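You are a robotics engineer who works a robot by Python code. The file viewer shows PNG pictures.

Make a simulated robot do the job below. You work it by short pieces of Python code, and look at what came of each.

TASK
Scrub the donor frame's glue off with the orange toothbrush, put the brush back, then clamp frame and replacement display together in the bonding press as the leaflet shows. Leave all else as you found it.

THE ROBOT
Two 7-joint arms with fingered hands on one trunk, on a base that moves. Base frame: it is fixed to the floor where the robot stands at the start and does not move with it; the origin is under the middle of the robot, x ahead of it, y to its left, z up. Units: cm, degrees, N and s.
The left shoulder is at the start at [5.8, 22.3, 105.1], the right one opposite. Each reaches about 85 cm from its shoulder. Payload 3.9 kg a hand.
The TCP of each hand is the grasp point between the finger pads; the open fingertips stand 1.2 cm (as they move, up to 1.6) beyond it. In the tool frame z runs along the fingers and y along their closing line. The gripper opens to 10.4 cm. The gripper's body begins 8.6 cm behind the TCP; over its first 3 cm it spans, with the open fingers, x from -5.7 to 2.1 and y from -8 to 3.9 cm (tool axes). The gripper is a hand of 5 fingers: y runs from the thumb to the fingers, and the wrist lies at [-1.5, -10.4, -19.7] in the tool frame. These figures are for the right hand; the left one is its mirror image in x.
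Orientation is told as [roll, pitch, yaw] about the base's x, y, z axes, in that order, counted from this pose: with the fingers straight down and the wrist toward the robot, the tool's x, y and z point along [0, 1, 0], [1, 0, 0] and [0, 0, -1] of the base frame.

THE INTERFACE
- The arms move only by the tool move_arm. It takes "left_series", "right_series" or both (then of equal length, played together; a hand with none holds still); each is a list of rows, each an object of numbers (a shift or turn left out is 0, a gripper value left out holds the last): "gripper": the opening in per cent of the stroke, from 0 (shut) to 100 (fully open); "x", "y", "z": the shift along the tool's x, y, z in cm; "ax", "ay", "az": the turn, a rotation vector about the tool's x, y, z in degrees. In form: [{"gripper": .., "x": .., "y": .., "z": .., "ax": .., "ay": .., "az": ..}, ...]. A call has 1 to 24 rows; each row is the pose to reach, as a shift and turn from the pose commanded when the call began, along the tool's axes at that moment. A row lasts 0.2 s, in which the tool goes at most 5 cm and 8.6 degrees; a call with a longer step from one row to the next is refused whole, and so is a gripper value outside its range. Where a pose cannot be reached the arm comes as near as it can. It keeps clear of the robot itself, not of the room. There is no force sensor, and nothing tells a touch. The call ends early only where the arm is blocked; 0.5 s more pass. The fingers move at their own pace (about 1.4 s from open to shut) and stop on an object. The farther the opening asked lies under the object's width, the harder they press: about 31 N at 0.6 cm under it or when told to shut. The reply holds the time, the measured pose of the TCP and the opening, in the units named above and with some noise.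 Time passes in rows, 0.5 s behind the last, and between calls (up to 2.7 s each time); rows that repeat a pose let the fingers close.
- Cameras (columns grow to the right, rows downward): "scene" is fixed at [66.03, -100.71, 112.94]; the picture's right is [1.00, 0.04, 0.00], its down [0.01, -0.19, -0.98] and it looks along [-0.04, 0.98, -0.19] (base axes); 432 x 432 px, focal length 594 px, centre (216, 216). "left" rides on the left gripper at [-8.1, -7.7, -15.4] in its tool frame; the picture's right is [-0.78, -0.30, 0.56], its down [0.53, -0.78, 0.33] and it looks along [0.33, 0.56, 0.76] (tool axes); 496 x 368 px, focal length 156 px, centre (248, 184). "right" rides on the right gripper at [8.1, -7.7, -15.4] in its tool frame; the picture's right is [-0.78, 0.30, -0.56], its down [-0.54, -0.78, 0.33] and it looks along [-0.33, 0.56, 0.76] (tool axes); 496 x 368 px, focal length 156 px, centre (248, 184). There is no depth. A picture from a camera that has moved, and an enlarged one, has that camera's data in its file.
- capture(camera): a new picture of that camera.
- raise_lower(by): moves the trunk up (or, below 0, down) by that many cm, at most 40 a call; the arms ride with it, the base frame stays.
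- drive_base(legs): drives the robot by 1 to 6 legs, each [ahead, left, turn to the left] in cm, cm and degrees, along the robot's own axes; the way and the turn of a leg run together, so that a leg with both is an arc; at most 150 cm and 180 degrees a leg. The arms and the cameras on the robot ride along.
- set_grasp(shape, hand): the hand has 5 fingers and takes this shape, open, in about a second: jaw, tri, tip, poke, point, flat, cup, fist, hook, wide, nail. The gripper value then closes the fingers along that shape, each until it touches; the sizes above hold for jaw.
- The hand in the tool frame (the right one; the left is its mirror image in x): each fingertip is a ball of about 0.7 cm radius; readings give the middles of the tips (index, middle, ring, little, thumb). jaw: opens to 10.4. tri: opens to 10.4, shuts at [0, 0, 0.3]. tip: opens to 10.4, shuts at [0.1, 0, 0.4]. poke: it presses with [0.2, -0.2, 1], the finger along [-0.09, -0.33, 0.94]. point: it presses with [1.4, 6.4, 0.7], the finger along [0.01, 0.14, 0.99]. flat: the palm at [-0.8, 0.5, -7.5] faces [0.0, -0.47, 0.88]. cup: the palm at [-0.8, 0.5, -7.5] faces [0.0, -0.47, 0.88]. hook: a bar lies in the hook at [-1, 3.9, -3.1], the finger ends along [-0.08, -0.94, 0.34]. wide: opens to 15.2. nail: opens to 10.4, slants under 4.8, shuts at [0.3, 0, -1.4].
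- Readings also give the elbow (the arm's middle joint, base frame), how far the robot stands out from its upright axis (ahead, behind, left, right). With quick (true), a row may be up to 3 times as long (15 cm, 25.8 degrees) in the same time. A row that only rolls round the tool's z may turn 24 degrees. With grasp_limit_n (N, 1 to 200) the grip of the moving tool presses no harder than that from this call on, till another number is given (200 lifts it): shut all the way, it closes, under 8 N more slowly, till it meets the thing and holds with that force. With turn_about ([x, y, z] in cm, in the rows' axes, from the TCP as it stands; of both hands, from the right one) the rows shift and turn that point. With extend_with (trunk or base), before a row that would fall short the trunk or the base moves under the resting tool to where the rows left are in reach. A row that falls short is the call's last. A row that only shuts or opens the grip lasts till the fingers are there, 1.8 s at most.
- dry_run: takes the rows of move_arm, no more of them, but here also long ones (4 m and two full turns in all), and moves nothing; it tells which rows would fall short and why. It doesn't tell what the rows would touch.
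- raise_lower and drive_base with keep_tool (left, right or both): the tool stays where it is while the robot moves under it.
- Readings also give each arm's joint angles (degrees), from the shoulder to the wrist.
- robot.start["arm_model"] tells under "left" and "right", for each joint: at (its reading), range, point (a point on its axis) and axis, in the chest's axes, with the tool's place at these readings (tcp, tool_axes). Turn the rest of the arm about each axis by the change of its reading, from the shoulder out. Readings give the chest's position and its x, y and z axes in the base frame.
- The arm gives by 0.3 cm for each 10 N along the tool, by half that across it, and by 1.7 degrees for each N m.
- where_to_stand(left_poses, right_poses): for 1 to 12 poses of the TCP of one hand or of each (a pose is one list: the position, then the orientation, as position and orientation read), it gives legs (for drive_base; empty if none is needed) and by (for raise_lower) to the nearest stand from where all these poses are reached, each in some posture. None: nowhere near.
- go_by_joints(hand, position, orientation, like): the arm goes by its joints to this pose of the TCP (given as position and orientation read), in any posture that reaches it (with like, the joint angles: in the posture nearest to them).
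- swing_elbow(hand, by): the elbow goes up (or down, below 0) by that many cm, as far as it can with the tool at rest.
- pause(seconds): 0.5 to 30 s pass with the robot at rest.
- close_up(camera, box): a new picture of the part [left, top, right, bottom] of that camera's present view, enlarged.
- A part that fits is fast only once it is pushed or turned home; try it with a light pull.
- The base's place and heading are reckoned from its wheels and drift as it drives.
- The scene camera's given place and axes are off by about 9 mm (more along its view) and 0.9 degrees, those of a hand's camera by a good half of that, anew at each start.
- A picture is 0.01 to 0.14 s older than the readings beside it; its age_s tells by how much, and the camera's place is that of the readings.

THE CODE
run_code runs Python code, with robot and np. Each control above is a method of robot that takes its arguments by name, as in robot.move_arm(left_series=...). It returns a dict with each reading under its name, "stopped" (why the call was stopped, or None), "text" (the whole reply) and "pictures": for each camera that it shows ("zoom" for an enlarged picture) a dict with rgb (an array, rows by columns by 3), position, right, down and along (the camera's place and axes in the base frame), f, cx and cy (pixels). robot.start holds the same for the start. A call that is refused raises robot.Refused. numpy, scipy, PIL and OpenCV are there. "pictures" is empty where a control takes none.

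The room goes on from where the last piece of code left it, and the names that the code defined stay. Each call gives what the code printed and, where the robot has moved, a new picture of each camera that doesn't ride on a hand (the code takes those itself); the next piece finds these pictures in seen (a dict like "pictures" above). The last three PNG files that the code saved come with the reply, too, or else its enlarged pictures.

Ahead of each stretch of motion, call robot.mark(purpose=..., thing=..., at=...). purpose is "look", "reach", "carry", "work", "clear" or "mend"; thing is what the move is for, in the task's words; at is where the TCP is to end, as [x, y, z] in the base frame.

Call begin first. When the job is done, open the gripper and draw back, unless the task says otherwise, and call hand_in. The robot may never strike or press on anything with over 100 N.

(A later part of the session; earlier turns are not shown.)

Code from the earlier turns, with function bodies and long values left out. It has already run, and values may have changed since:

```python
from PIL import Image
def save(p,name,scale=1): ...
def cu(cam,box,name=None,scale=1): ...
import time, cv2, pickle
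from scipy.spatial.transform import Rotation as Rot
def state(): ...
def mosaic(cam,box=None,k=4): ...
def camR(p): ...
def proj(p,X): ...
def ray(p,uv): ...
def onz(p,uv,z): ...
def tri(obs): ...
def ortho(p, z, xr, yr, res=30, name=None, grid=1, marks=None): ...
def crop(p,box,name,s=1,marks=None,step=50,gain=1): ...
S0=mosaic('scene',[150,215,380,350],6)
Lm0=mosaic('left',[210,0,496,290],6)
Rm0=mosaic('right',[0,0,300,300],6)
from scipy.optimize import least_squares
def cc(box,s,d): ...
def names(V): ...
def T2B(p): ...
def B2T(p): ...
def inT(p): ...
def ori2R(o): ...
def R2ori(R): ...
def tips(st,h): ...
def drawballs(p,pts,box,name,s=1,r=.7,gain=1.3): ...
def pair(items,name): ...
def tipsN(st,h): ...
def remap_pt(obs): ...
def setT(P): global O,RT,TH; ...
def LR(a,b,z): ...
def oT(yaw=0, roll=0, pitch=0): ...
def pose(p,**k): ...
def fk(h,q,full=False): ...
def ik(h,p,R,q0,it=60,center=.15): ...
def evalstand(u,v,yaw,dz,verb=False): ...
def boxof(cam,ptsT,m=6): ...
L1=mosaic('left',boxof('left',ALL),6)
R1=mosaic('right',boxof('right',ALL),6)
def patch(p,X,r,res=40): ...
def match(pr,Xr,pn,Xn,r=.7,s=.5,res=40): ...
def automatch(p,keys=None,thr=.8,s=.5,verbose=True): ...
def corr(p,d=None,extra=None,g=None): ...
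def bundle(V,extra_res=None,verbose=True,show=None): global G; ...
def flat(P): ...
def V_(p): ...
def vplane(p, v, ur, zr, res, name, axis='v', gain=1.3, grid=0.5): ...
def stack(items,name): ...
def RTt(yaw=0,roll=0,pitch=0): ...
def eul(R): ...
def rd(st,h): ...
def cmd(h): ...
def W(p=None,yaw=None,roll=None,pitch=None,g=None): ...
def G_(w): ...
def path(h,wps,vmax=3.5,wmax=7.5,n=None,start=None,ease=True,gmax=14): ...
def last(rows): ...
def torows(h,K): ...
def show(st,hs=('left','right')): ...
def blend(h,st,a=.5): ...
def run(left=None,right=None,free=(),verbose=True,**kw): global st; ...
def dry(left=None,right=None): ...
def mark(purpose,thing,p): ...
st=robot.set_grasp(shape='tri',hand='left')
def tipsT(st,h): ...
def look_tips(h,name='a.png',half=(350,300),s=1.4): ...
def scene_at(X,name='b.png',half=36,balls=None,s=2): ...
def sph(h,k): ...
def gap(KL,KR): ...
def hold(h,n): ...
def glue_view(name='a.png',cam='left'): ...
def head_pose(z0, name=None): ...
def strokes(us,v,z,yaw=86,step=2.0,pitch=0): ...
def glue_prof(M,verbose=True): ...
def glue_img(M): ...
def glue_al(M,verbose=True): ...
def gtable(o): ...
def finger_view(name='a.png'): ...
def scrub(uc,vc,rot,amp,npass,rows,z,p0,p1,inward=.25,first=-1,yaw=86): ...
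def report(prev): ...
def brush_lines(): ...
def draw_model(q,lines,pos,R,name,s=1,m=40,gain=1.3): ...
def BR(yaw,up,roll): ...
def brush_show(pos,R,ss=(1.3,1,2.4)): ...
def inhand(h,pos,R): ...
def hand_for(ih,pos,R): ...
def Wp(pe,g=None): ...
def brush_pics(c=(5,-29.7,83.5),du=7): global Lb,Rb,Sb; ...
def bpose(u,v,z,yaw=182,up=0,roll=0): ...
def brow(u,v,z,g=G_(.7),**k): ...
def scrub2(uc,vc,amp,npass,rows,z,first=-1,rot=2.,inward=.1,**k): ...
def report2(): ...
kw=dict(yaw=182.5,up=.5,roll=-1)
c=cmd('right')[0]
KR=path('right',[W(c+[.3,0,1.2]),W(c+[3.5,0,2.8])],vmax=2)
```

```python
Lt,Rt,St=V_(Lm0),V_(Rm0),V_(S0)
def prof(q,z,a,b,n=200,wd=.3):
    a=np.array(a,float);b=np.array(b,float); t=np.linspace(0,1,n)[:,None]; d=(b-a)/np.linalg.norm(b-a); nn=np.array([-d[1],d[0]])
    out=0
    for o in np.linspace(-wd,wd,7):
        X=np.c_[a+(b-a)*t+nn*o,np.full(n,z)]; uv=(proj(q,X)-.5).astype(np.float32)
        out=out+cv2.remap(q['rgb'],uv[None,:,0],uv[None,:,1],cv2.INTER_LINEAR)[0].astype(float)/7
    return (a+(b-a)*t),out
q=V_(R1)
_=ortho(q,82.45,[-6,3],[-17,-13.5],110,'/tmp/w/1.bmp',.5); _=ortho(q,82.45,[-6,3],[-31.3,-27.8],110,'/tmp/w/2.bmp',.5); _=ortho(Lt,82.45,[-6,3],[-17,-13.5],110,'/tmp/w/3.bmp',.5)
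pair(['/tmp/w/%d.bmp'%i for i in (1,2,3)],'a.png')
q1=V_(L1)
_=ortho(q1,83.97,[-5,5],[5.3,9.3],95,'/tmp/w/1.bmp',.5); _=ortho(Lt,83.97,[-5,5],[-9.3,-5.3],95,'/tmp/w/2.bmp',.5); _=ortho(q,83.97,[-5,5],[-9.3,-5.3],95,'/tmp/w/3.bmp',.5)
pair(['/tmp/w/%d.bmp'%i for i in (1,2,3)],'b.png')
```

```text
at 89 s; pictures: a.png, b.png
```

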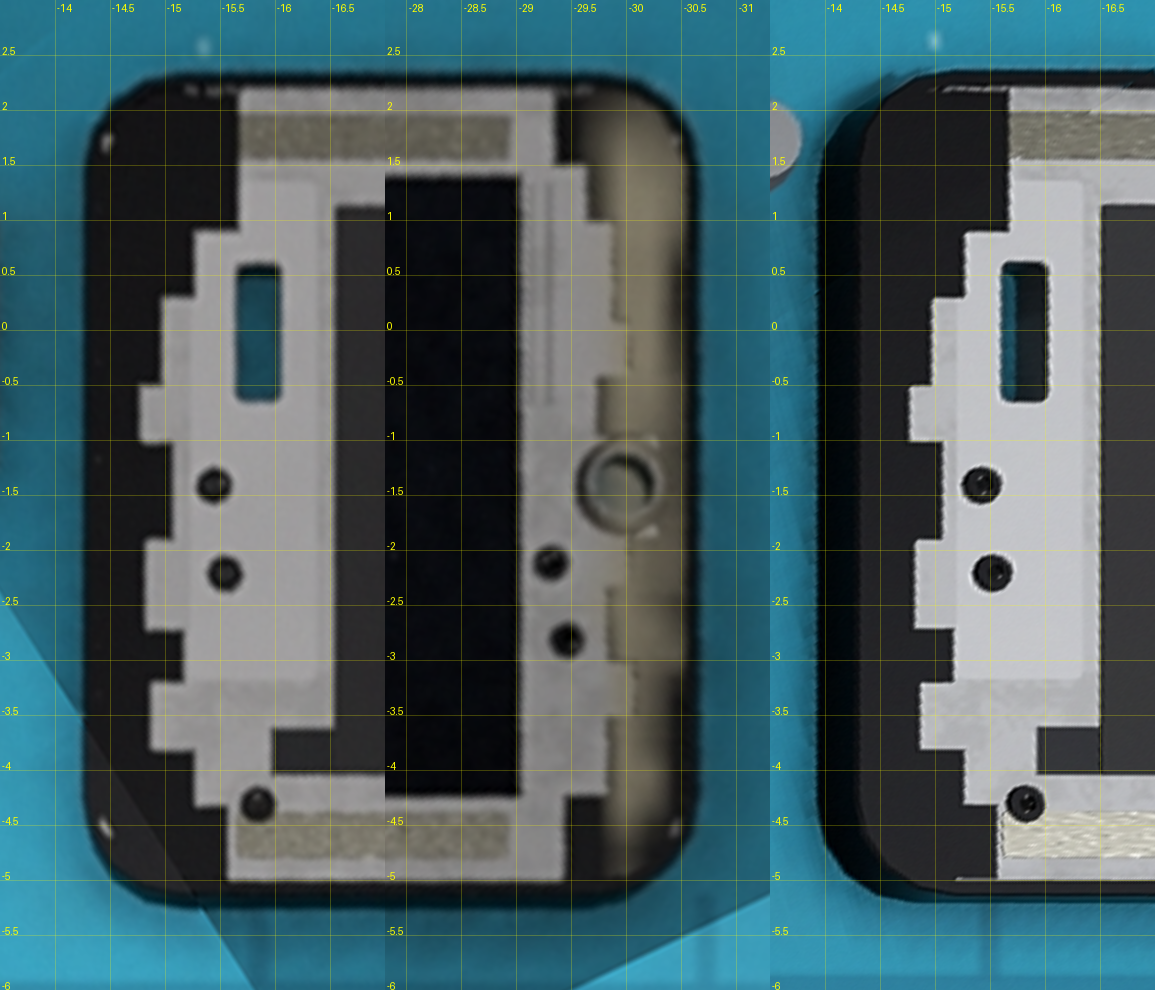

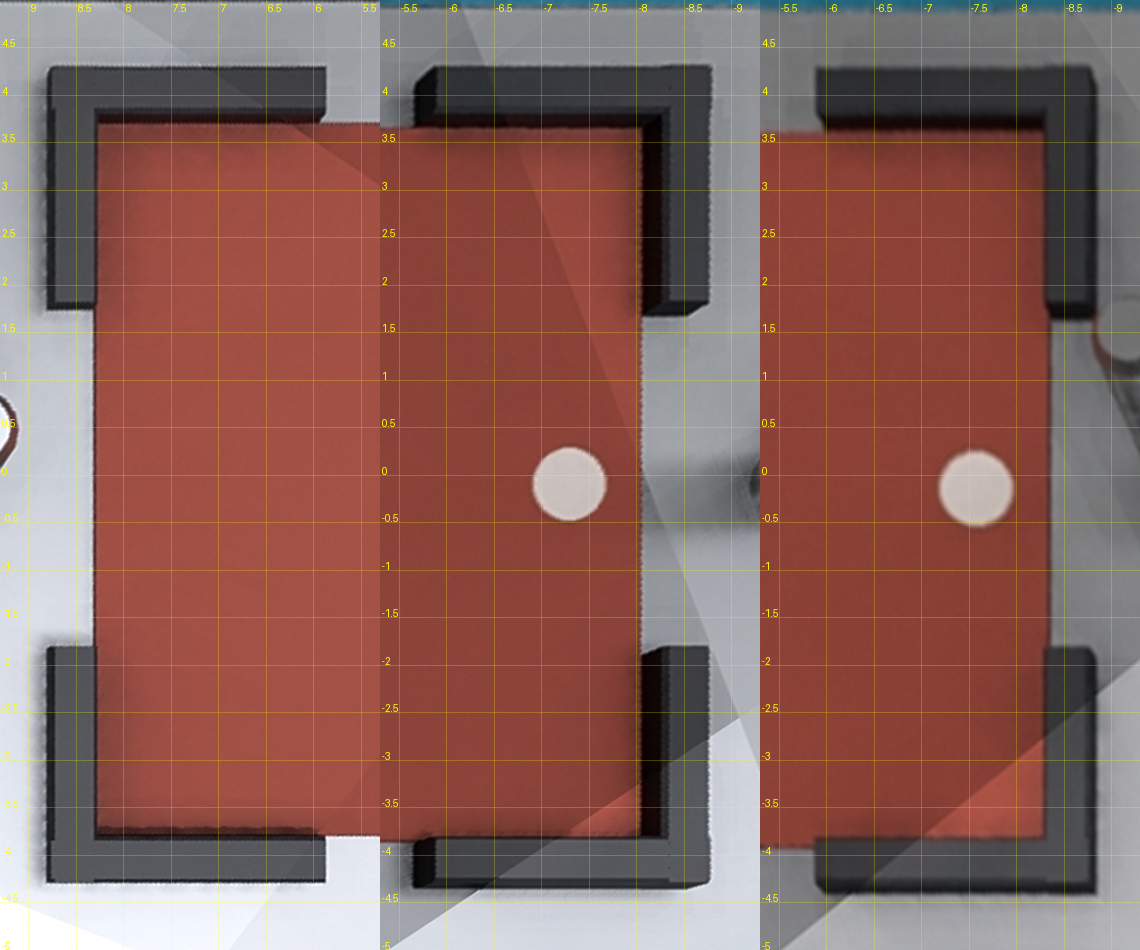

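```python
FC0=np.array([-1.40,-22.45,82.45]); qR1=V_(R1)
def xf(q,pos,R):
    # the camera expressed in an object's frame
    o=dict(q); o['position']=R.T@(q['position']-pos)
    for k in ('right','down','along'): o[k]=R.T@np.asarray(q[k])
    return o
FREF=xf(qR1,FC0,np.eye(3))
FLM=[(np.array([u,v,82.45])-FC0,r) for u,v,r in [(1.4,-18.17,.45),(-4.25,-18.17,.45),(1.3,-28.95,.45),(-4.15,-28.95,.45),(-2.45,-29.2,.5),(-1.8,-15.4,.7),(.5,-15.3,.6),(-3.5,-15.3,.6),(.8,-16.9,.6),(-3.7,-16.7,.6)]]
def OR(yaw=0,roll=0,pitch=0): return Rot.from_euler('xy',[roll,pitch],degrees=True).as_matrix()@Rot.from_euler('z',yaw,degrees=True).as_matrix()
def track(REFV,LM,views,x0,sig=(9,9,9,30,30,30),s=(.9,.3),thr=.85,verbose=True):
    x=np.array(x0,float); x0=x.copy()
    for sr in s:
        obs=[]
        for vi,q in enumerate(views):
            qo=xf(q,x[:3],OR(*x[3:]))
            for li,(X,r) in enumerate(LM):
                Y,sc=match(REFV,X,qo,X,r,sr)
                if Y is not None and sc>thr: obs.append((vi,li,proj(qo,Y)))
        def f(x):
            r=[(proj(views[vi],x[:3]+OR(*x[3:])@LM[li][0])-uv)*np.linalg.norm(x[:3]-views[vi]['position'])/views[vi]['f']/.025 for vi,li,uv in obs]
            return np.r_[np.ravel(r),(x-x0)/np.array(sig)]
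        sol=least_squares(f,x,loss='soft_l1'); x=sol.x
    if verbose:
        sd=np.sqrt(np.diag(np.linalg.inv(sol.jac.T@sol.jac)))
        print('pose',x.round(2),'sd',sd.round(2),'obs',[(a,b) for a,b,c in obs],'rms',round(float(np.sqrt(np.mean(sol.fun**2))*.025),3))
    return x
def shots(pts,cams=('left','right'),half=54):
    pts=np.array(pts,float); out={}
    for c in cams:
        b=boxof(c,pts)
        if b[2]>b[0] and b[3]>b[1]: out[c]=mosaic(c,b,6)
    out['scene']=scene_at(pts.mean(0),name=None,half=half); return out
SH=shots([[u,v,82.5] for u in (-6,3) for v in (-32,-14)])
flat_=(9,9,.01,30,.05,.05)
for c in SH: x=track(FREF,FLM,[V_(SH[c])],[-1.8,-22.9,82.45,3,0,0],flat_)
xF=track(FREF,FLM,[V_(SH[c]) for c in SH],[-1.8,-22.9,82.45,3,0,0],flat_)
_=ortho(V_(SH['left']),82.47,[-8,4],[-32,-13],55,'a.png',1)
```

```text
pose [ -1.72 -22.98  82.45   3.33   0.01  -0.01] sd [0.02 0.01 0.01 0.13 0.05 0.05] obs [(0, 0), (0, 2), (0, 3), (0, 4), (0, 8)] rms 0.015
pose [ -1.65 -23.06  82.44   3.16  -0.08  -0.  ] sd [0.01 0.02 0.02 0.08 0.1  0.05] obs [(0, 0), (0, 1), (0, 2), (0, 3), (0, 4), (0, 5), (0, 6), (0, 7), (0, 8), (0, 9)] rms 0.017
pose [ -1.67 -23.01  82.45   3.22  -0.01  -0.  ] sd [0.02 0.04 0.01 0.09 0.04 0.05] obs [(0, 0), (0, 2), (0, 3), (0, 4), (0, 5), (0, 6), (0, 8)] rms 0.005
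pose [ -1.67 -23.01  82.44   3.21  -0.02  -0.01] sd [0.01 0.01 0.01 0.06 0.05 0.05] obs [(0, 0), (0, 2), (0, 3), (0, 4), (0, 8), (1, 0), (1, 1), (1, 2), (1, 3), (1, 4), (1, 5), (1, 6), (1, 7), (1, 8), (1, 9), (2, 0), (2, 2), (2, 3), (2, 4), (2, 5), (2, 6), (2, 8)] rms 0.03
at 89 s; pictures: a.png
```

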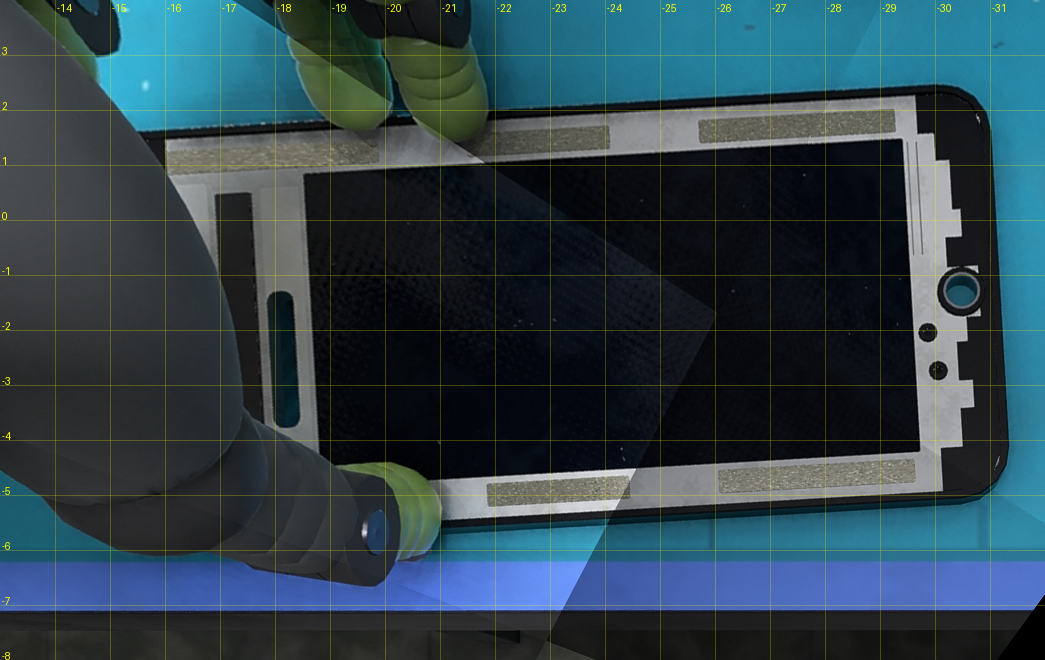

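```python
mark('reach','donor frame',[-1.74,-22,83.15])
KL=path('left',[W([-1.9,-20.6,83.75],g=G_(6.9)),W([-1.85,-21.7,83.7],2.7,0,0,g=G_(8.3)),W([-1.85,-21.95,82.98],3.2)],vmax=.7,gmax=12)
KL.append(np.r_[KL[-1][:6],G_(8.3)])
print(gap(KL,hold('right',1)))
run(left=KL); print(tipsT(st,'left')[[0,1,4]].round(2)); finger_view()
```

```text
[3.2 3.1 2.7 2.2 2.  2.  2. ]
rows 7 t 91.0
left T [ -1.89 -22.    83.21] ypr [ 2.9 -0.1 -0.3] | err [-0.04 -0.05  0.23] [-0.3 -0.1 -0.3] w 8.01 q [96, -2, -90, 94, 49, -95, 97]
[[  2.96 -22.62  82.84]
 [  2.78 -20.82  82.86]
 [ -6.82 -22.21  82.82]]
at 91 s; pictures: scene, a.png
```

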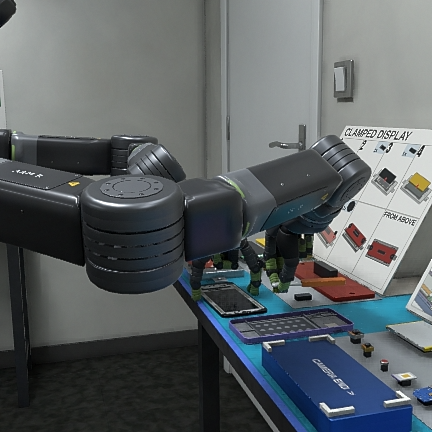

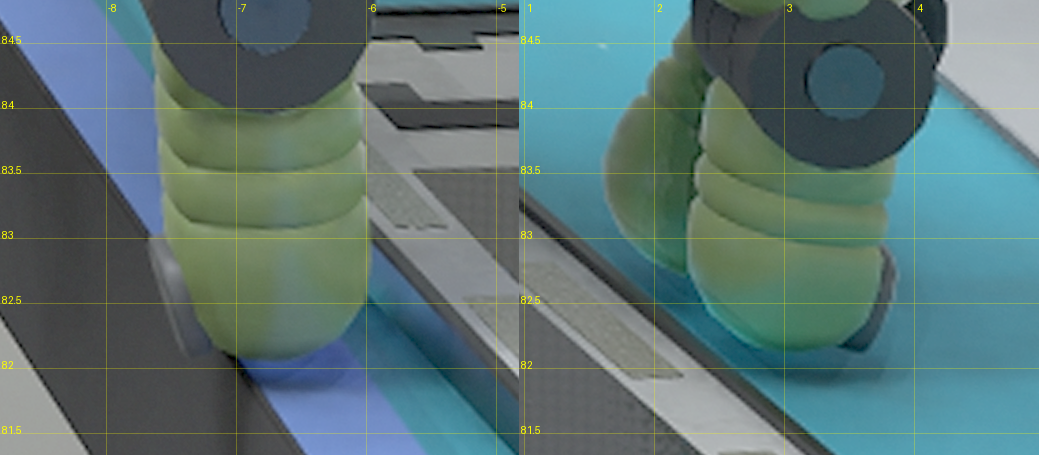

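```python
k=hold('left',1)[0]; k[2]-=.14; k[0]+=.08
KL=[k,np.r_[k[:6],G_(6.9)]]
run(left=KL,grasp_limit_n=8); print(st['left_fingertips']); print(tipsT(st,'left')[[0,1,4]].round(2)); finger_view()
```

```text
rows 2 t 92.6
left T [ -1.79 -22.04  83.05] ypr [ 3.  -0.2 -0.3] | err [-0.02 -0.09  0.21] [-0.2 -0.2 -0.3] w 6.73 q [96, -2, -90, 94, 49, -95, 97]
[[-0.89, 4.14, 0.4], [0.82, 4.35, 0.29], [2.5, -0.66, -6.09], [3.57, -0.72, -6.73], [-0.02, -4.23, 0.34]]
[[  2.39 -22.72  82.67]
 [  2.51 -21.    82.78]
 [ -6.01 -22.28  82.69]]
at 93 s; pictures: scene, a.png
```

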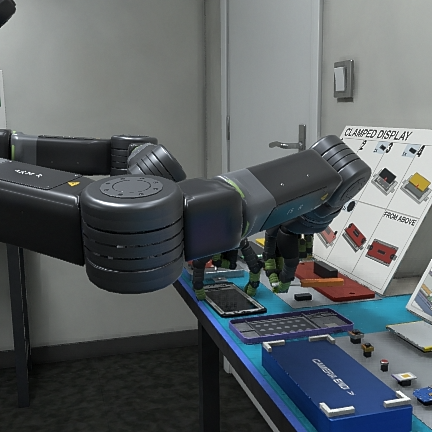

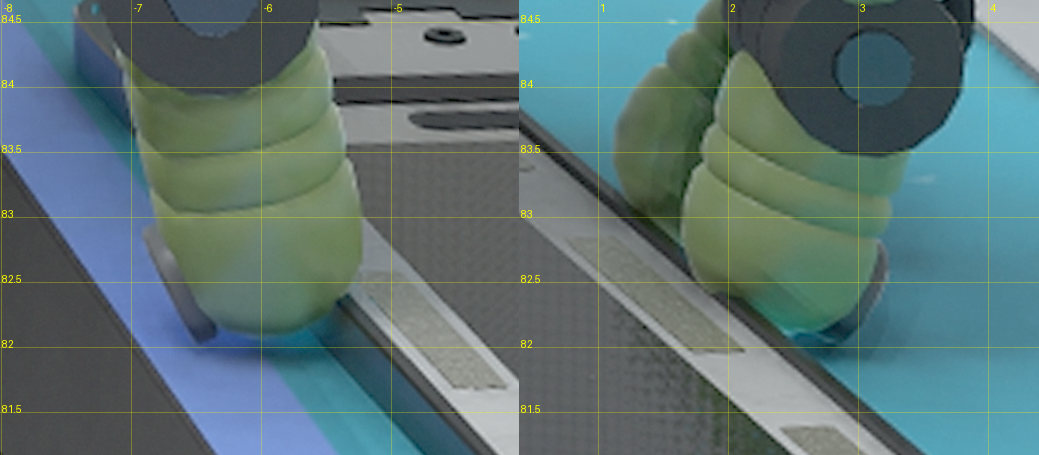

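```python
k=hold('left',1)[0]
KL=[k+np.r_[0,0,z,0,0,0,0] for z in (.3,.7,1.2,1.7)]
mark('carry','donor frame',KL[-1][:3])
run(left=KL); print(st['left_fingertips']); finger_view()
SH=shots([[u,v,84] for u in (-6,3) for v in (-32,-14)])
xF=track(FREF,FLM,[V_(SH[c]) for c in SH],[-1.7,-23,83.9,3,0,0],s=(1.5,.5,.3))
save(SH['scene'],'b.png',2)
```

```text
rows 4 t 93.9
left T [ -1.82 -21.95  84.6 ] ypr [ 2.9 -0.1 -0.2] | err [-0.05  0.    0.06] [-0.3 -0.1 -0.2] w 7.0 q [97, -2, -89, 94, 50, -96, 96]
[[-0.89, 4.14, 0.4], [0.75, 4.22, 0.4], [2.46, -0.69, -5.51], [3.61, -0.78, -6.2], [-0.02, -4.23, 0.34]]
pose [ -2.02 -22.99  83.13   5.96   6.53   3.1 ] sd [0.04 0.02 0.06 0.36 0.55 0.93] obs [(0, 2), (0, 3), (0, 4), (1, 0), (1, 2), (1, 3), (1, 4), (2, 3)] rms 0.062
at 94 s; pictures: scene, a.png, b.png
```

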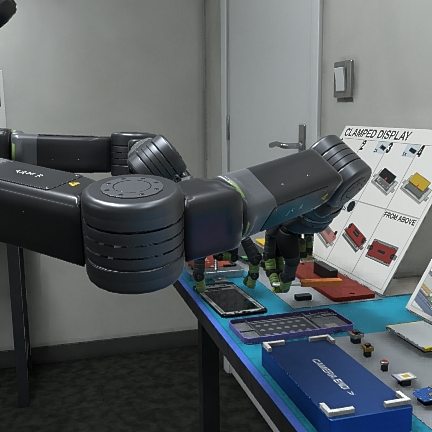

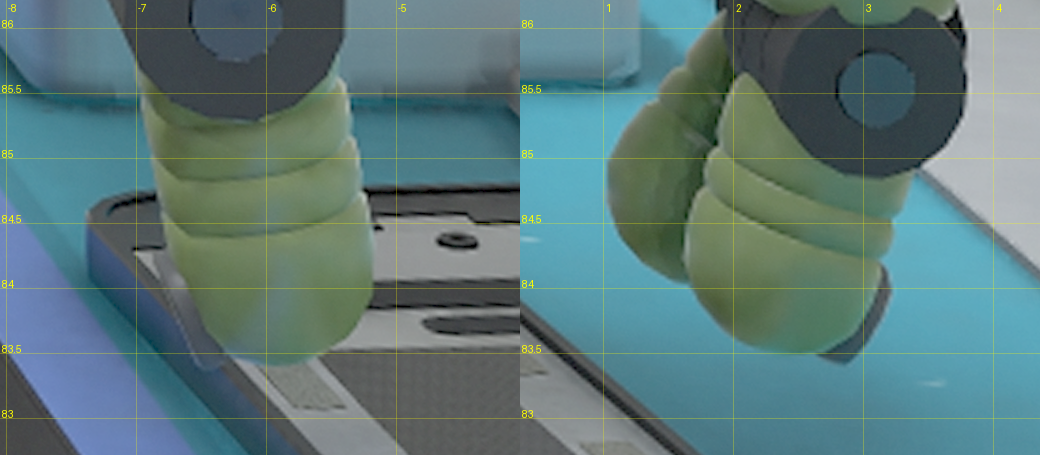

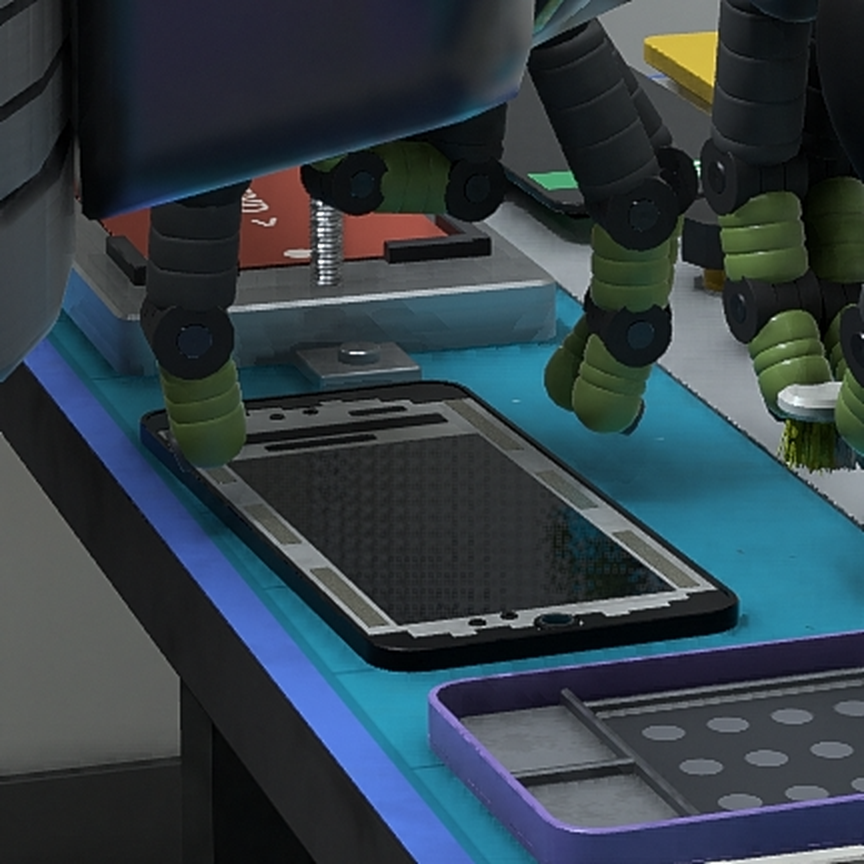

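```python
xF=track(FREF,FLM,[V_(SH[c]) for c in SH],[-1.8,-23,82.45,4,0,0],flat_)
_=ortho(V_(SH['left']),82.47,[-9,4],[-32,-13],55,'a.png',1,marks=list(tipsT(st,'left')[[0,1,4]]))
```

```text
pose [ -1.72 -23.01  82.43   3.01  -0.04  -0.01] sd [0.01 0.02 0.01 0.06 0.06 0.05] obs [(0, 0), (0, 2), (0, 3), (0, 4), (1, 0), (1, 1), (1, 2), (1, 3), (1, 4), (1, 5), (1, 6), (1, 7), (1, 8), (1, 9), (2, 0), (2, 2), (2, 3), (2, 4), (2, 5), (2, 6), (2, 8)] rms 0.031
at 94 s; pictures: a.png
```

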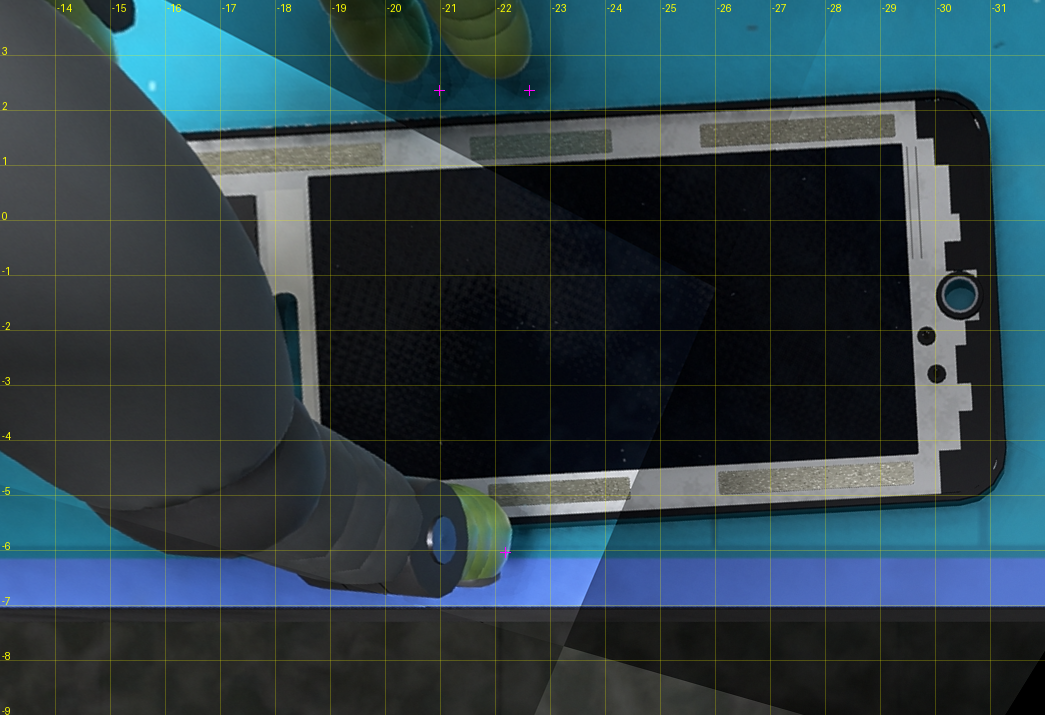

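```python
mark('mend','donor frame',[-3.7,-22.5,82.95])
KL=path('left',[W([-1.95,-22.3,84.1],2.3,0,0,G_(8.6)),W([-2.05,-22.45,83.2]),W([-2.9,-22.5,83.08],1.5,0,-1),W([-3.7,-22.5,82.8],.5,0,-4)],vmax=.6,gmax=12)
print(gap(KL,hold('right',1)))
run(left=KL); print(tipsT(st,'left')[[0,1,4]].round(2)); finger_view()
SH=shots([[u,v,82.5] for u in (-8,3) for v in (-32,-14)])
xF=track(FREF,FLM,[V_(SH[c]) for c in SH],[-3,-23,82.45,1,0,0],flat_,s=(1.2,.4))
```

```text
[2.  1.9 1.7 1.7 2.  2.4 3.  3.2]
rows 8 t 96.1
left T [ -3.47 -22.51  82.86] ypr [ 0.1 -0.1 -4.2] | err [ 0.23 -0.01  0.06] [-0.4 -0.1 -0.2] w 8.8 q [96, -3, -93, 98, 46, -96, 100]
[[  1.53 -23.36  82.79]
 [  1.56 -21.76  82.87]
 [ -8.53 -22.52  82.23]]
pose [ -2.77 -22.98  82.43   1.76  -0.    -0.  ] sd [0.01 0.01 0.01 0.07 0.05 0.05] obs [(0, 0), (0, 2), (0, 3), (0, 4), (1, 0), (1, 1), (1, 2), (1, 3), (1, 4), (1, 5), (1, 6), (1, 7), (1, 8), (1, 9), (2, 0), (2, 1), (2, 2), (2, 3), (2, 4), (2, 5), (2, 6), (2, 7), (2, 8), (2, 9)] rms 0.033
at 96 s; pictures: scene, a.png
```

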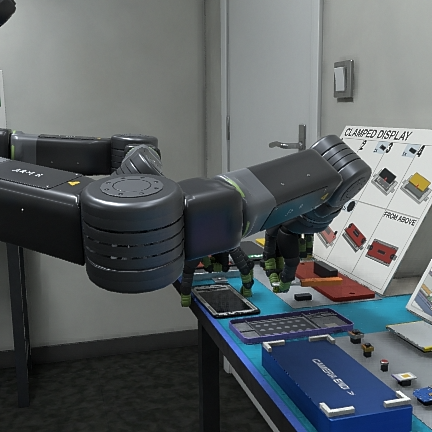

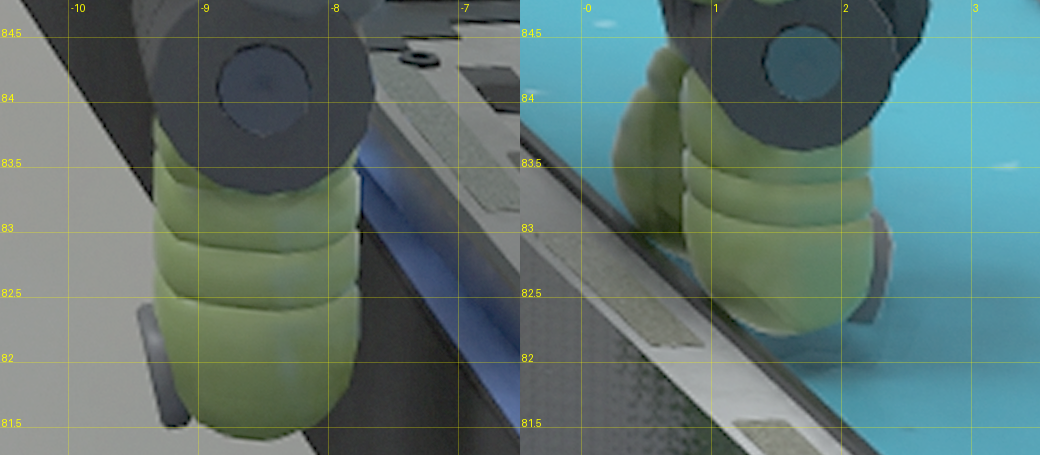

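```python
mark('reach','donor frame',[-3.75,-22.5,82.66])
KL=[np.r_[-3.9,-22.5,82.8,.8,0,-3,G_(8.2)],np.r_[-4.0,-22.5,82.68,1,0,-2.2,G_(7.7)],np.r_[-4.0,-22.5,82.56,1,0,-1.8,G_(7.15)],np.r_[-4.0,-22.5,82.56,1,0,-1.8,G_(7.15)]]
run(left=KL,grasp_limit_n=14); print(st['left_fingertips']); print(tipsT(st,'left')[[0,1,4]].round(2)); finger_view()
SH=shots([[u,v,82.5] for u in (-8,3) for v in (-32,-14)])
xF=track(FREF,FLM,[V_(SH[c]) for c in SH],[-3.7,-23,82.45,1,0,0],s=(1.2,.4))
```

```text
rows 4 t 97.3
left T [ -3.87 -22.55  82.93] ypr [ 0.6 -0.3 -3. ] | err [ 0.13 -0.05  0.37] [-0.4 -0.3 -1.2] w 7.83 q [96, -3, -92, 98, 46, -96, 100]
[[-0.87, 4.46, 0.49], [0.94, 4.55, 0.28], [2.53, -0.65, -6.13], [3.62, -0.66, -6.82], [-0.05, -4.15, 0.4]]
[[  0.61 -23.37  82.68]
 [  0.67 -21.56  82.88]
 [ -8.   -22.64  82.31]]
pose [ -3.51 -22.95  82.42   1.57   0.12   0.23] sd [0.01 0.01 0.01 0.08 0.1  0.27] obs [(0, 0), (0, 2), (0, 3), (0, 4), (1, 0), (1, 1), (1, 2), (1, 3), (1, 4), (1, 5), (1, 6), (1, 7), (1, 8), (1, 9), (2, 0), (2, 2), (2, 3), (2, 4), (2, 5), (2, 6), (2, 8)] rms 0.032
at 97 s; pictures: scene, a.png
```

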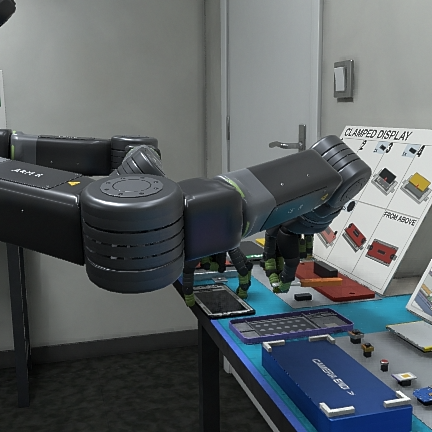

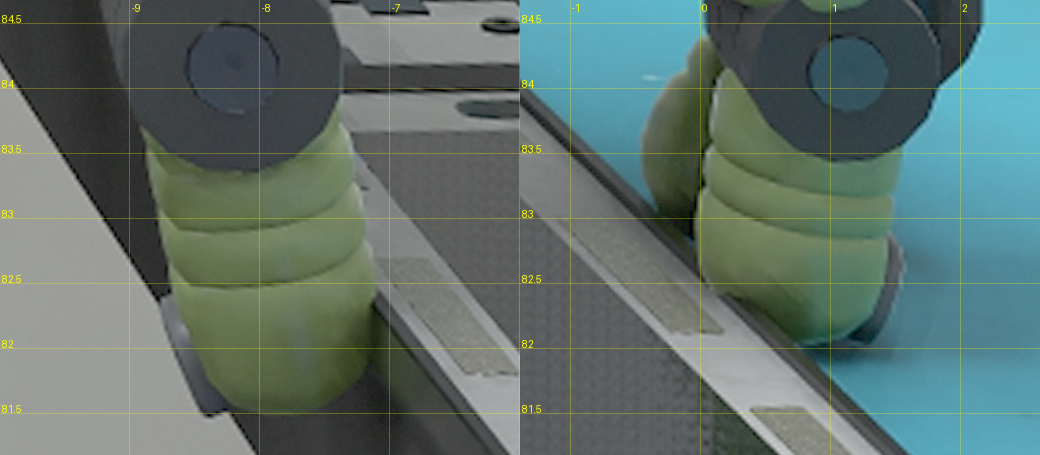

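```python
k=hold('left',1)[0]
KL=[k+np.r_[0,0,z,0,0,0,0] for z in (.25,.5,.9,1.4,1.9)]
mark('carry','donor frame',KL[-1][:3])
run(left=KL); print(st['left_fingertips']); finger_view()
SH=shots([[u,v,83.5] for u in (-8,3) for v in (-32,-14)])
save(SH['scene'],'b.png',2)
xF=track(FREF,FLM,[V_(SH[c]) for c in SH],[-3.7,-23,83.9,1,0,0],s=(1.5,.5,.3))
```

```text
rows 5 t 99.0
left T [ -3.71 -22.51  84.58] ypr [ 0.7 -0.3 -2.2] | err [ 0.29 -0.01  0.12] [-0.3 -0.3 -0.4] w 6.82 q [97, -3, -90, 98, 48, -97, 98]
[[-0.96, 3.92, 0.43], [0.83, 3.98, 0.35], [2.51, -0.69, -5.92], [3.62, -0.77, -6.52], [0.01, -4.11, 0.22]]
pose [ -3.48 -22.99  83.77   1.78   7.44   5.19] sd [0.01 0.01 0.02 0.09 0.12 0.29] obs [(0, 0), (0, 2), (0, 3), (0, 4), (1, 0), (1, 1), (1, 2), (1, 3), (1, 4), (1, 5), (1, 6), (1, 7), (1, 8), (1, 9), (2, 0), (2, 2), (2, 3), (2, 4), (2, 5), (2, 6), (2, 7), (2, 8), (2, 9)] rms 0.039
at 99 s; pictures: scene, a.png, b.png
```

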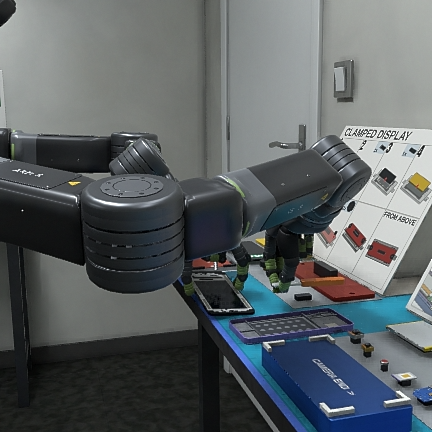

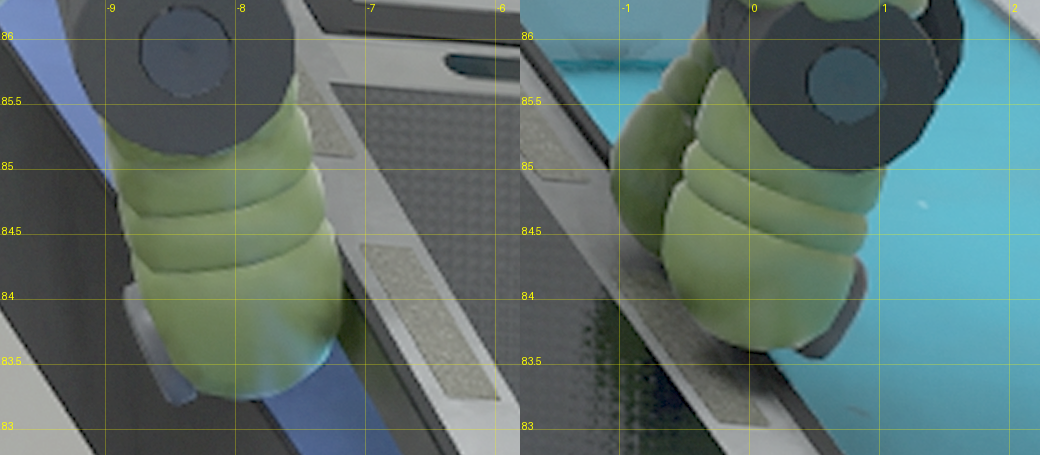

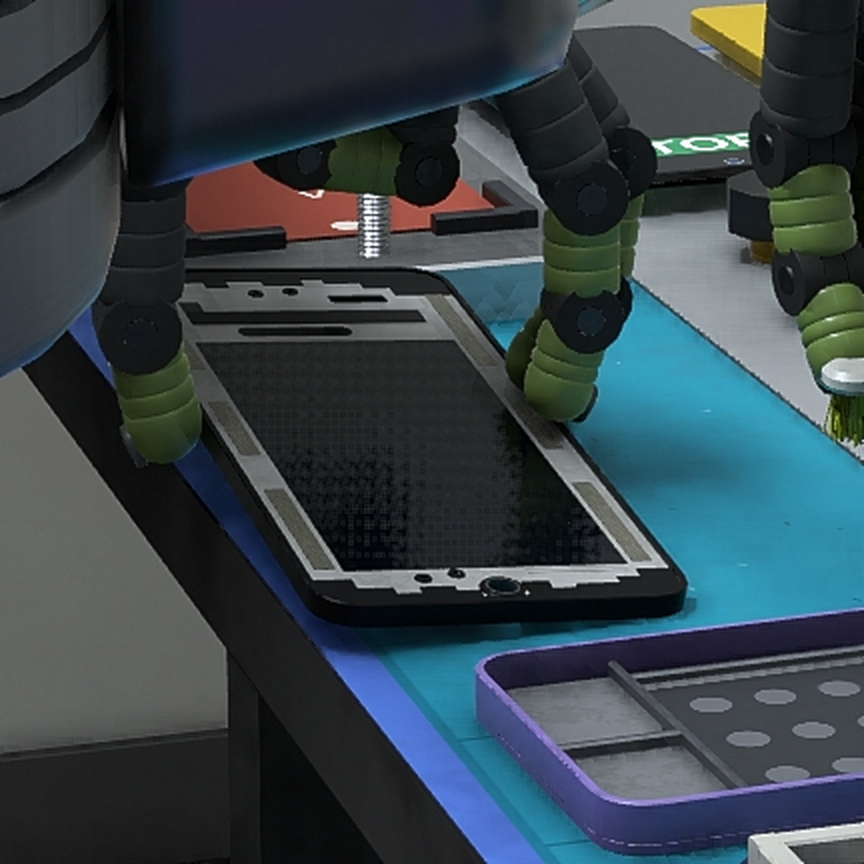

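```python
def rrect(a,b,r,z,n=6):
    pts=[]
    for cx,cy,a0 in ((a-r,b-r,0),(-a+r,b-r,90),(-a+r,-b+r,180),(a-r,-b+r,270)):
        for t in np.radians(np.linspace(a0,a0+90,n)): pts.append([cx+r*np.cos(t),cy+r*np.sin(t),z])
    return np.array(pts+pts[:1])
FRL=[rrect(3.74,8.2,.9,.06),rrect(3.74,8.2,.9,-.39)]
tt=tipsT(st,'left')[[0,1,4]]; Rf=OR(*xF[3:]); print(((tt-xF[:3])@Rf).round(2))
q=V_(SH['right']); c=proj(q,tt[:2].mean(0)); drawballs(q,[],[c[0]-130,c[1]-130,c[0]+130,c[1]+130],'a.png',3,gain=1.6)
q=V_(SH['left']); c=proj(q,tt[:2].mean(0)); drawballs(q,[],[c[0]-130,c[1]-130,c[0]+130,c[1]+130],'b.png',3,gain=1.6)
S_=scene_at(tt[1],name=None,half=14); Image.fromarray(np.clip(255*(S_['rgb']/255.)**(1/1.7),0,255).astype(np.uint8)).resize((800,800),Image.BICUBIC).save('c.png')
```

```text
[[ 3.64 -0.42  0.92]
 [ 3.72  1.36  0.76]
 [-4.33  0.58 -0.02]]
at 99 s; pictures: a.png, b.png, c.png
```

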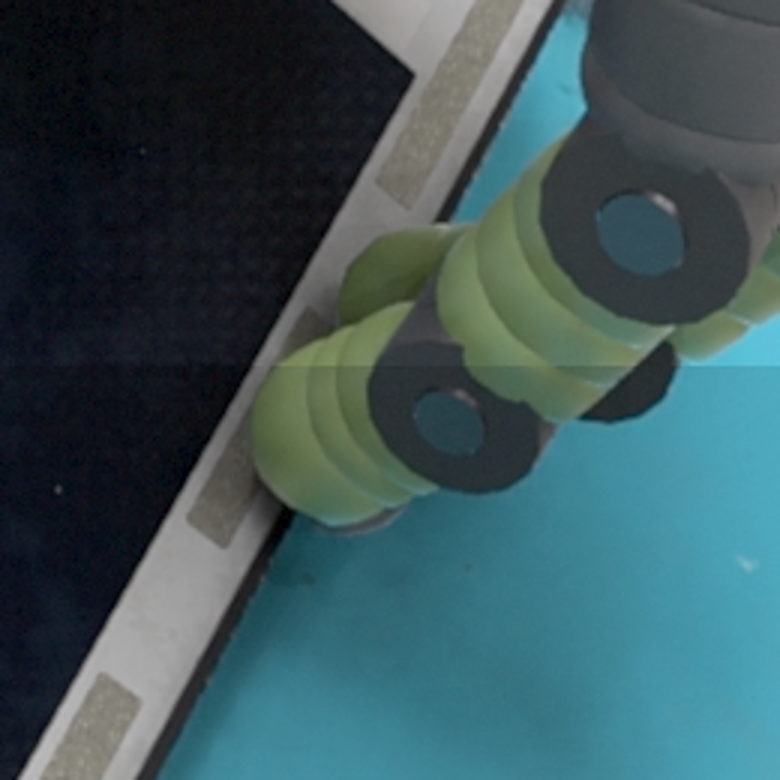

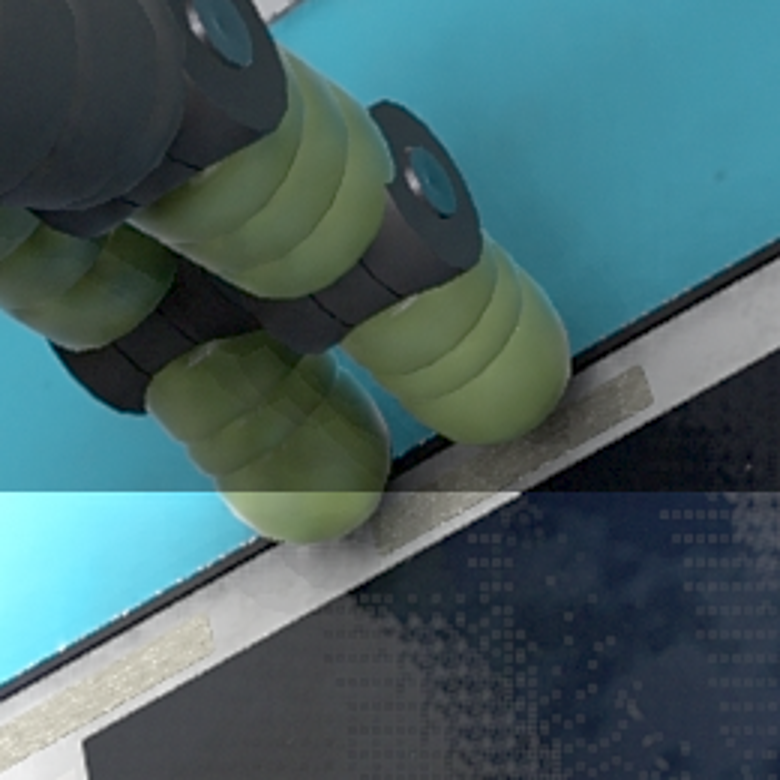

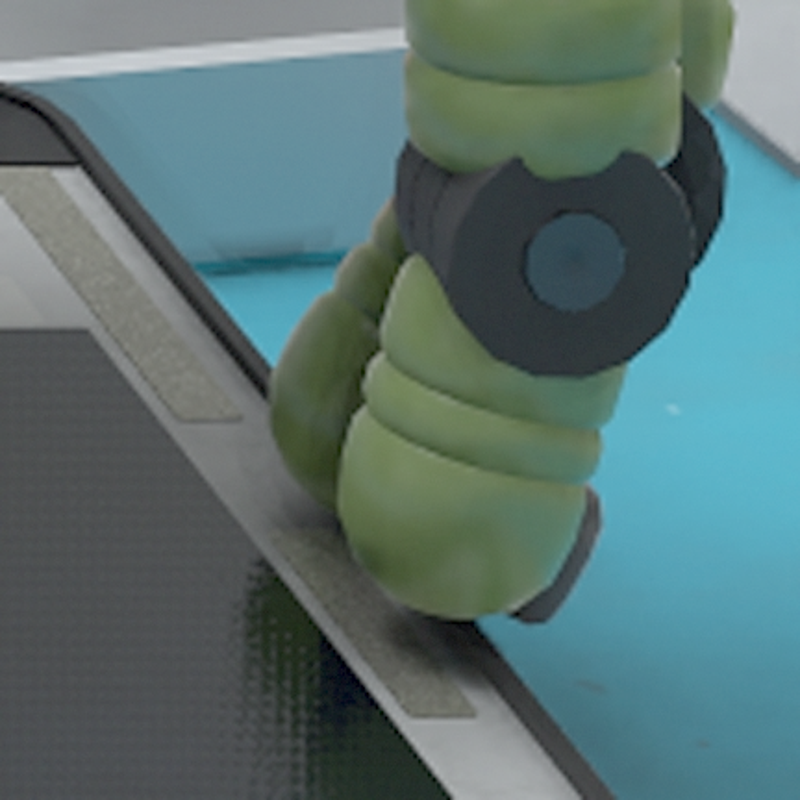

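```python
c=cmd('left')[0]
KL=path('left',[W(c+[.2,4.6,0])],vmax=.9)
mark('mend','donor frame',KL[-1][:3])
run(left=KL); print(st['left_fingertips'])
SH=shots([[u,v,83.5] for u in (-8,3) for v in (-28,-9)])
save(SH['scene'],'b.png',2)
xF=track(FREF,FLM,[V_(SH[c]) for c in SH],xF+[.2,4.6,0,0,0,0],s=(1.5,.5,.3))
```

```text
rows 7 t 100.9
left T [ -3.71 -18.01  84.39] ypr [ 0.6 -0.1 -1.7] | err [ 0.09 -0.11 -0.07] [-0.4 -0.1  0.1] w 6.85 q [97, 5, -90, 106, 49, -97, 98]
[[-0.83, 3.96, 0.38], [0.83, 3.98, 0.35], [2.51, -0.73, -5.69], [3.62, -0.78, -6.33], [0.01, -4.11, 0.22]]
pose [ -3.41 -18.34  83.57   1.57   6.06   5.63] sd [0.01 0.02 0.01 0.08 0.09 0.24] obs [(0, 0), (0, 2), (0, 3), (0, 4), (1, 0), (1, 1), (1, 2), (1, 3), (1, 4), (1, 5), (1, 6), (1, 7), (1, 8), (1, 9), (2, 0), (2, 2), (2, 3), (2, 4), (2, 5), (2, 6), (2, 7), (2, 8)] rms 0.036
at 101 s; pictures: scene, b.png
```

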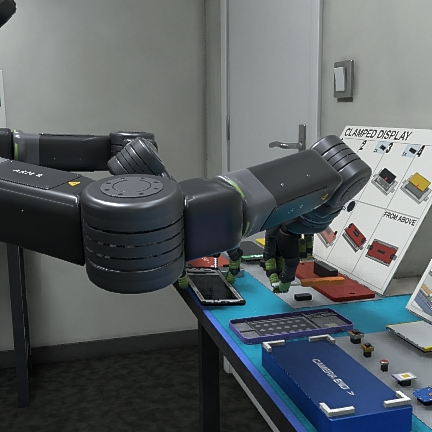

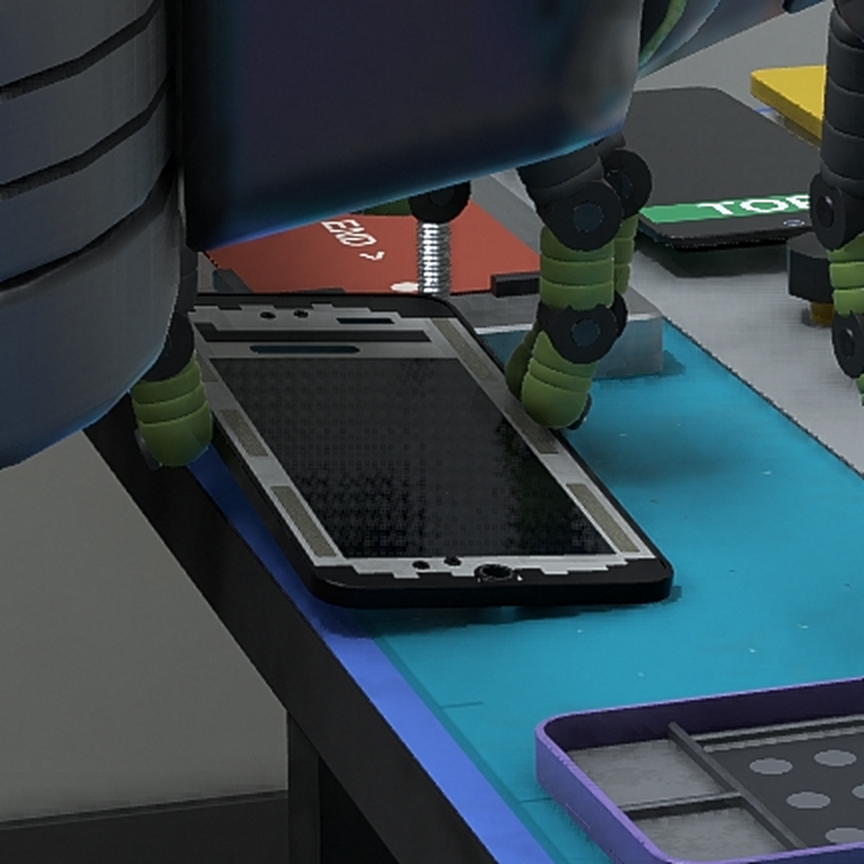

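```python
k=hold('left',1)[0]
KL=[k+np.r_[0,0,-.15,0,0,-1.2,0],k+np.r_[0,0,-.33,0,0,-3.2,0],k+np.r_[0,0,-.4,0,0,-4,0]]
KL.append(np.r_[KL[-1][:6],G_(8.5)])
KL+=path('left',[W([-3.5,-18.45,83.95],1.7,5.6,-1.5)],start=last(KL),wmax=4)
mark('mend','donor frame',KL[-1][:3])
run(left=KL); print(st['left_fingertips'])
SH=shots([[u,v,83.5] for u in (-8,3) for v in (-28,-9)])
save(SH['scene'],'b.png',2)
xF=track(FREF,FLM,[V_(SH[c]) for c in SH],[-3.4,-18.35,83.24,1.5,5.6,0],s=(1.5,.5,.3))
tt=tipsT(st,'left')[[0,1,4]]; print(((tt-xF[:3])@OR(*xF[3:])).round(2))
```

```text
rows 8 t 103.3
left T [ -3.44 -18.64  84.05] ypr [ 1.6  5.8 -1.7] | err [ 0.06 -0.19  0.1 ] [-0.1  0.2 -0.2] w 8.73 q [98, 0, -91, 101, 50, -101, 96]
[[-0.81, 4.94, 0.4], [0.97, 5.02, 0.46], [2.54, -0.72, -5.51], [3.56, -0.88, -6.22], [0.13, -4.98, 0.36]]
pose [ -3.32 -18.4   83.25   1.5    5.7    0.25] sd [0.01 0.02 0.02 0.09 0.12 0.29] obs [(0, 2), (0, 3), (0, 4), (1, 0), (1, 1), (1, 2), (1, 3), (1, 4), (1, 6), (1, 7), (1, 8), (1, 9), (2, 0), (2, 2), (2, 3), (2, 4), (2, 5), (2, 6), (2, 8)] rms 0.042
[[ 4.82 -0.93  0.59]
 [ 4.9   0.85  0.53]
 [-5.1  -0.04  0.28]]
at 103 s; pictures: scene, b.png
```

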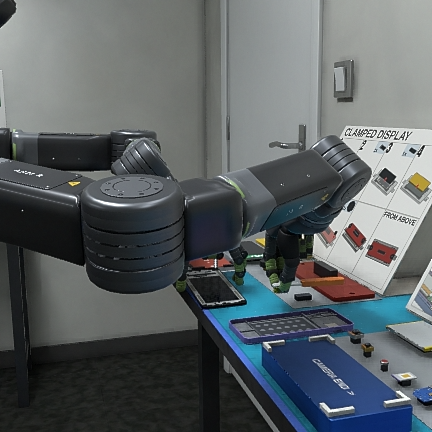

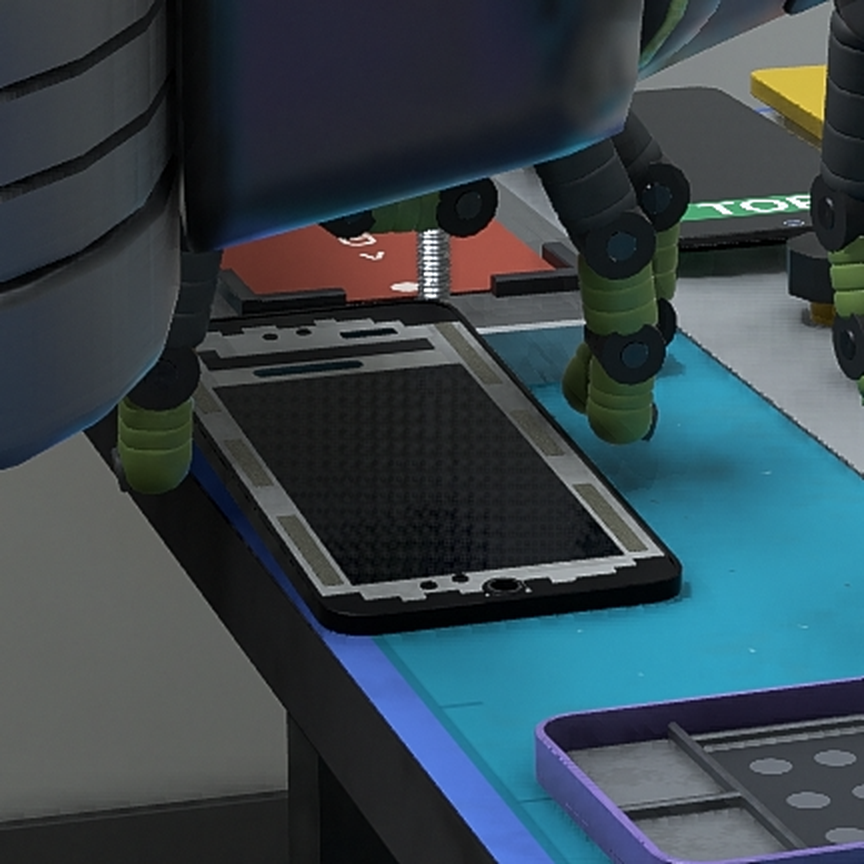

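```python
k=hold('left',1)[0]; k+=np.r_[.1,.1,-.53,0,0,1,0]
mark('reach','donor frame',k[:3])
KL=[k+np.r_[0,0,.2,0,0,-.4,0],k,np.r_[k[:6],G_(7.0)]]
run(left=KL,grasp_limit_n=14); print(st['left_fingertips'])
SH=shots([[u,v,83.5] for u in (-8,3) for v in (-28,-9)])
xF=track(FREF,FLM,[V_(SH[c]) for c in SH],xF,s=(.6,.3))
tt=tipsT(st,'left')[[0,1,4]]; print(((tt-xF[:3])@OR(*xF[3:])).round(2)); finger_view()
```

```text
rows 3 t 106.4
left T [ -3.23 -18.39  83.4 ] ypr [ 1.5  5.7 -0.9] | err [ 0.17 -0.04 -0.02] [-0.2  0.1 -0.4] w 7.32 q [97, 1, -91, 100, 50, -100, 95]
[[-0.82, 4.06, 0.42], [0.78, 4.16, 0.43], [2.5, -0.57, -6.48], [3.57, -0.65, -6.87], [0.05, -4.55, 0.36]]
pose [ -3.45 -18.59  83.41   1.59   4.81   0.8 ] sd [0.01 0.02 0.02 0.07 0.17 0.33] obs [(0, 2), (0, 3), (0, 4), (1, 0), (1, 1), (1, 2), (1, 3), (1, 4), (1, 5), (1, 7), (1, 8), (1, 9), (2, 0), (2, 2), (2, 3), (2, 4), (2, 5), (2, 6), (2, 8)] rms 0.045
[[ 4.29 -0.62 -0.33]
 [ 4.39  0.98 -0.32]
 [-4.32  0.24 -0.51]]
at 106 s; pictures: scene, a.png
```

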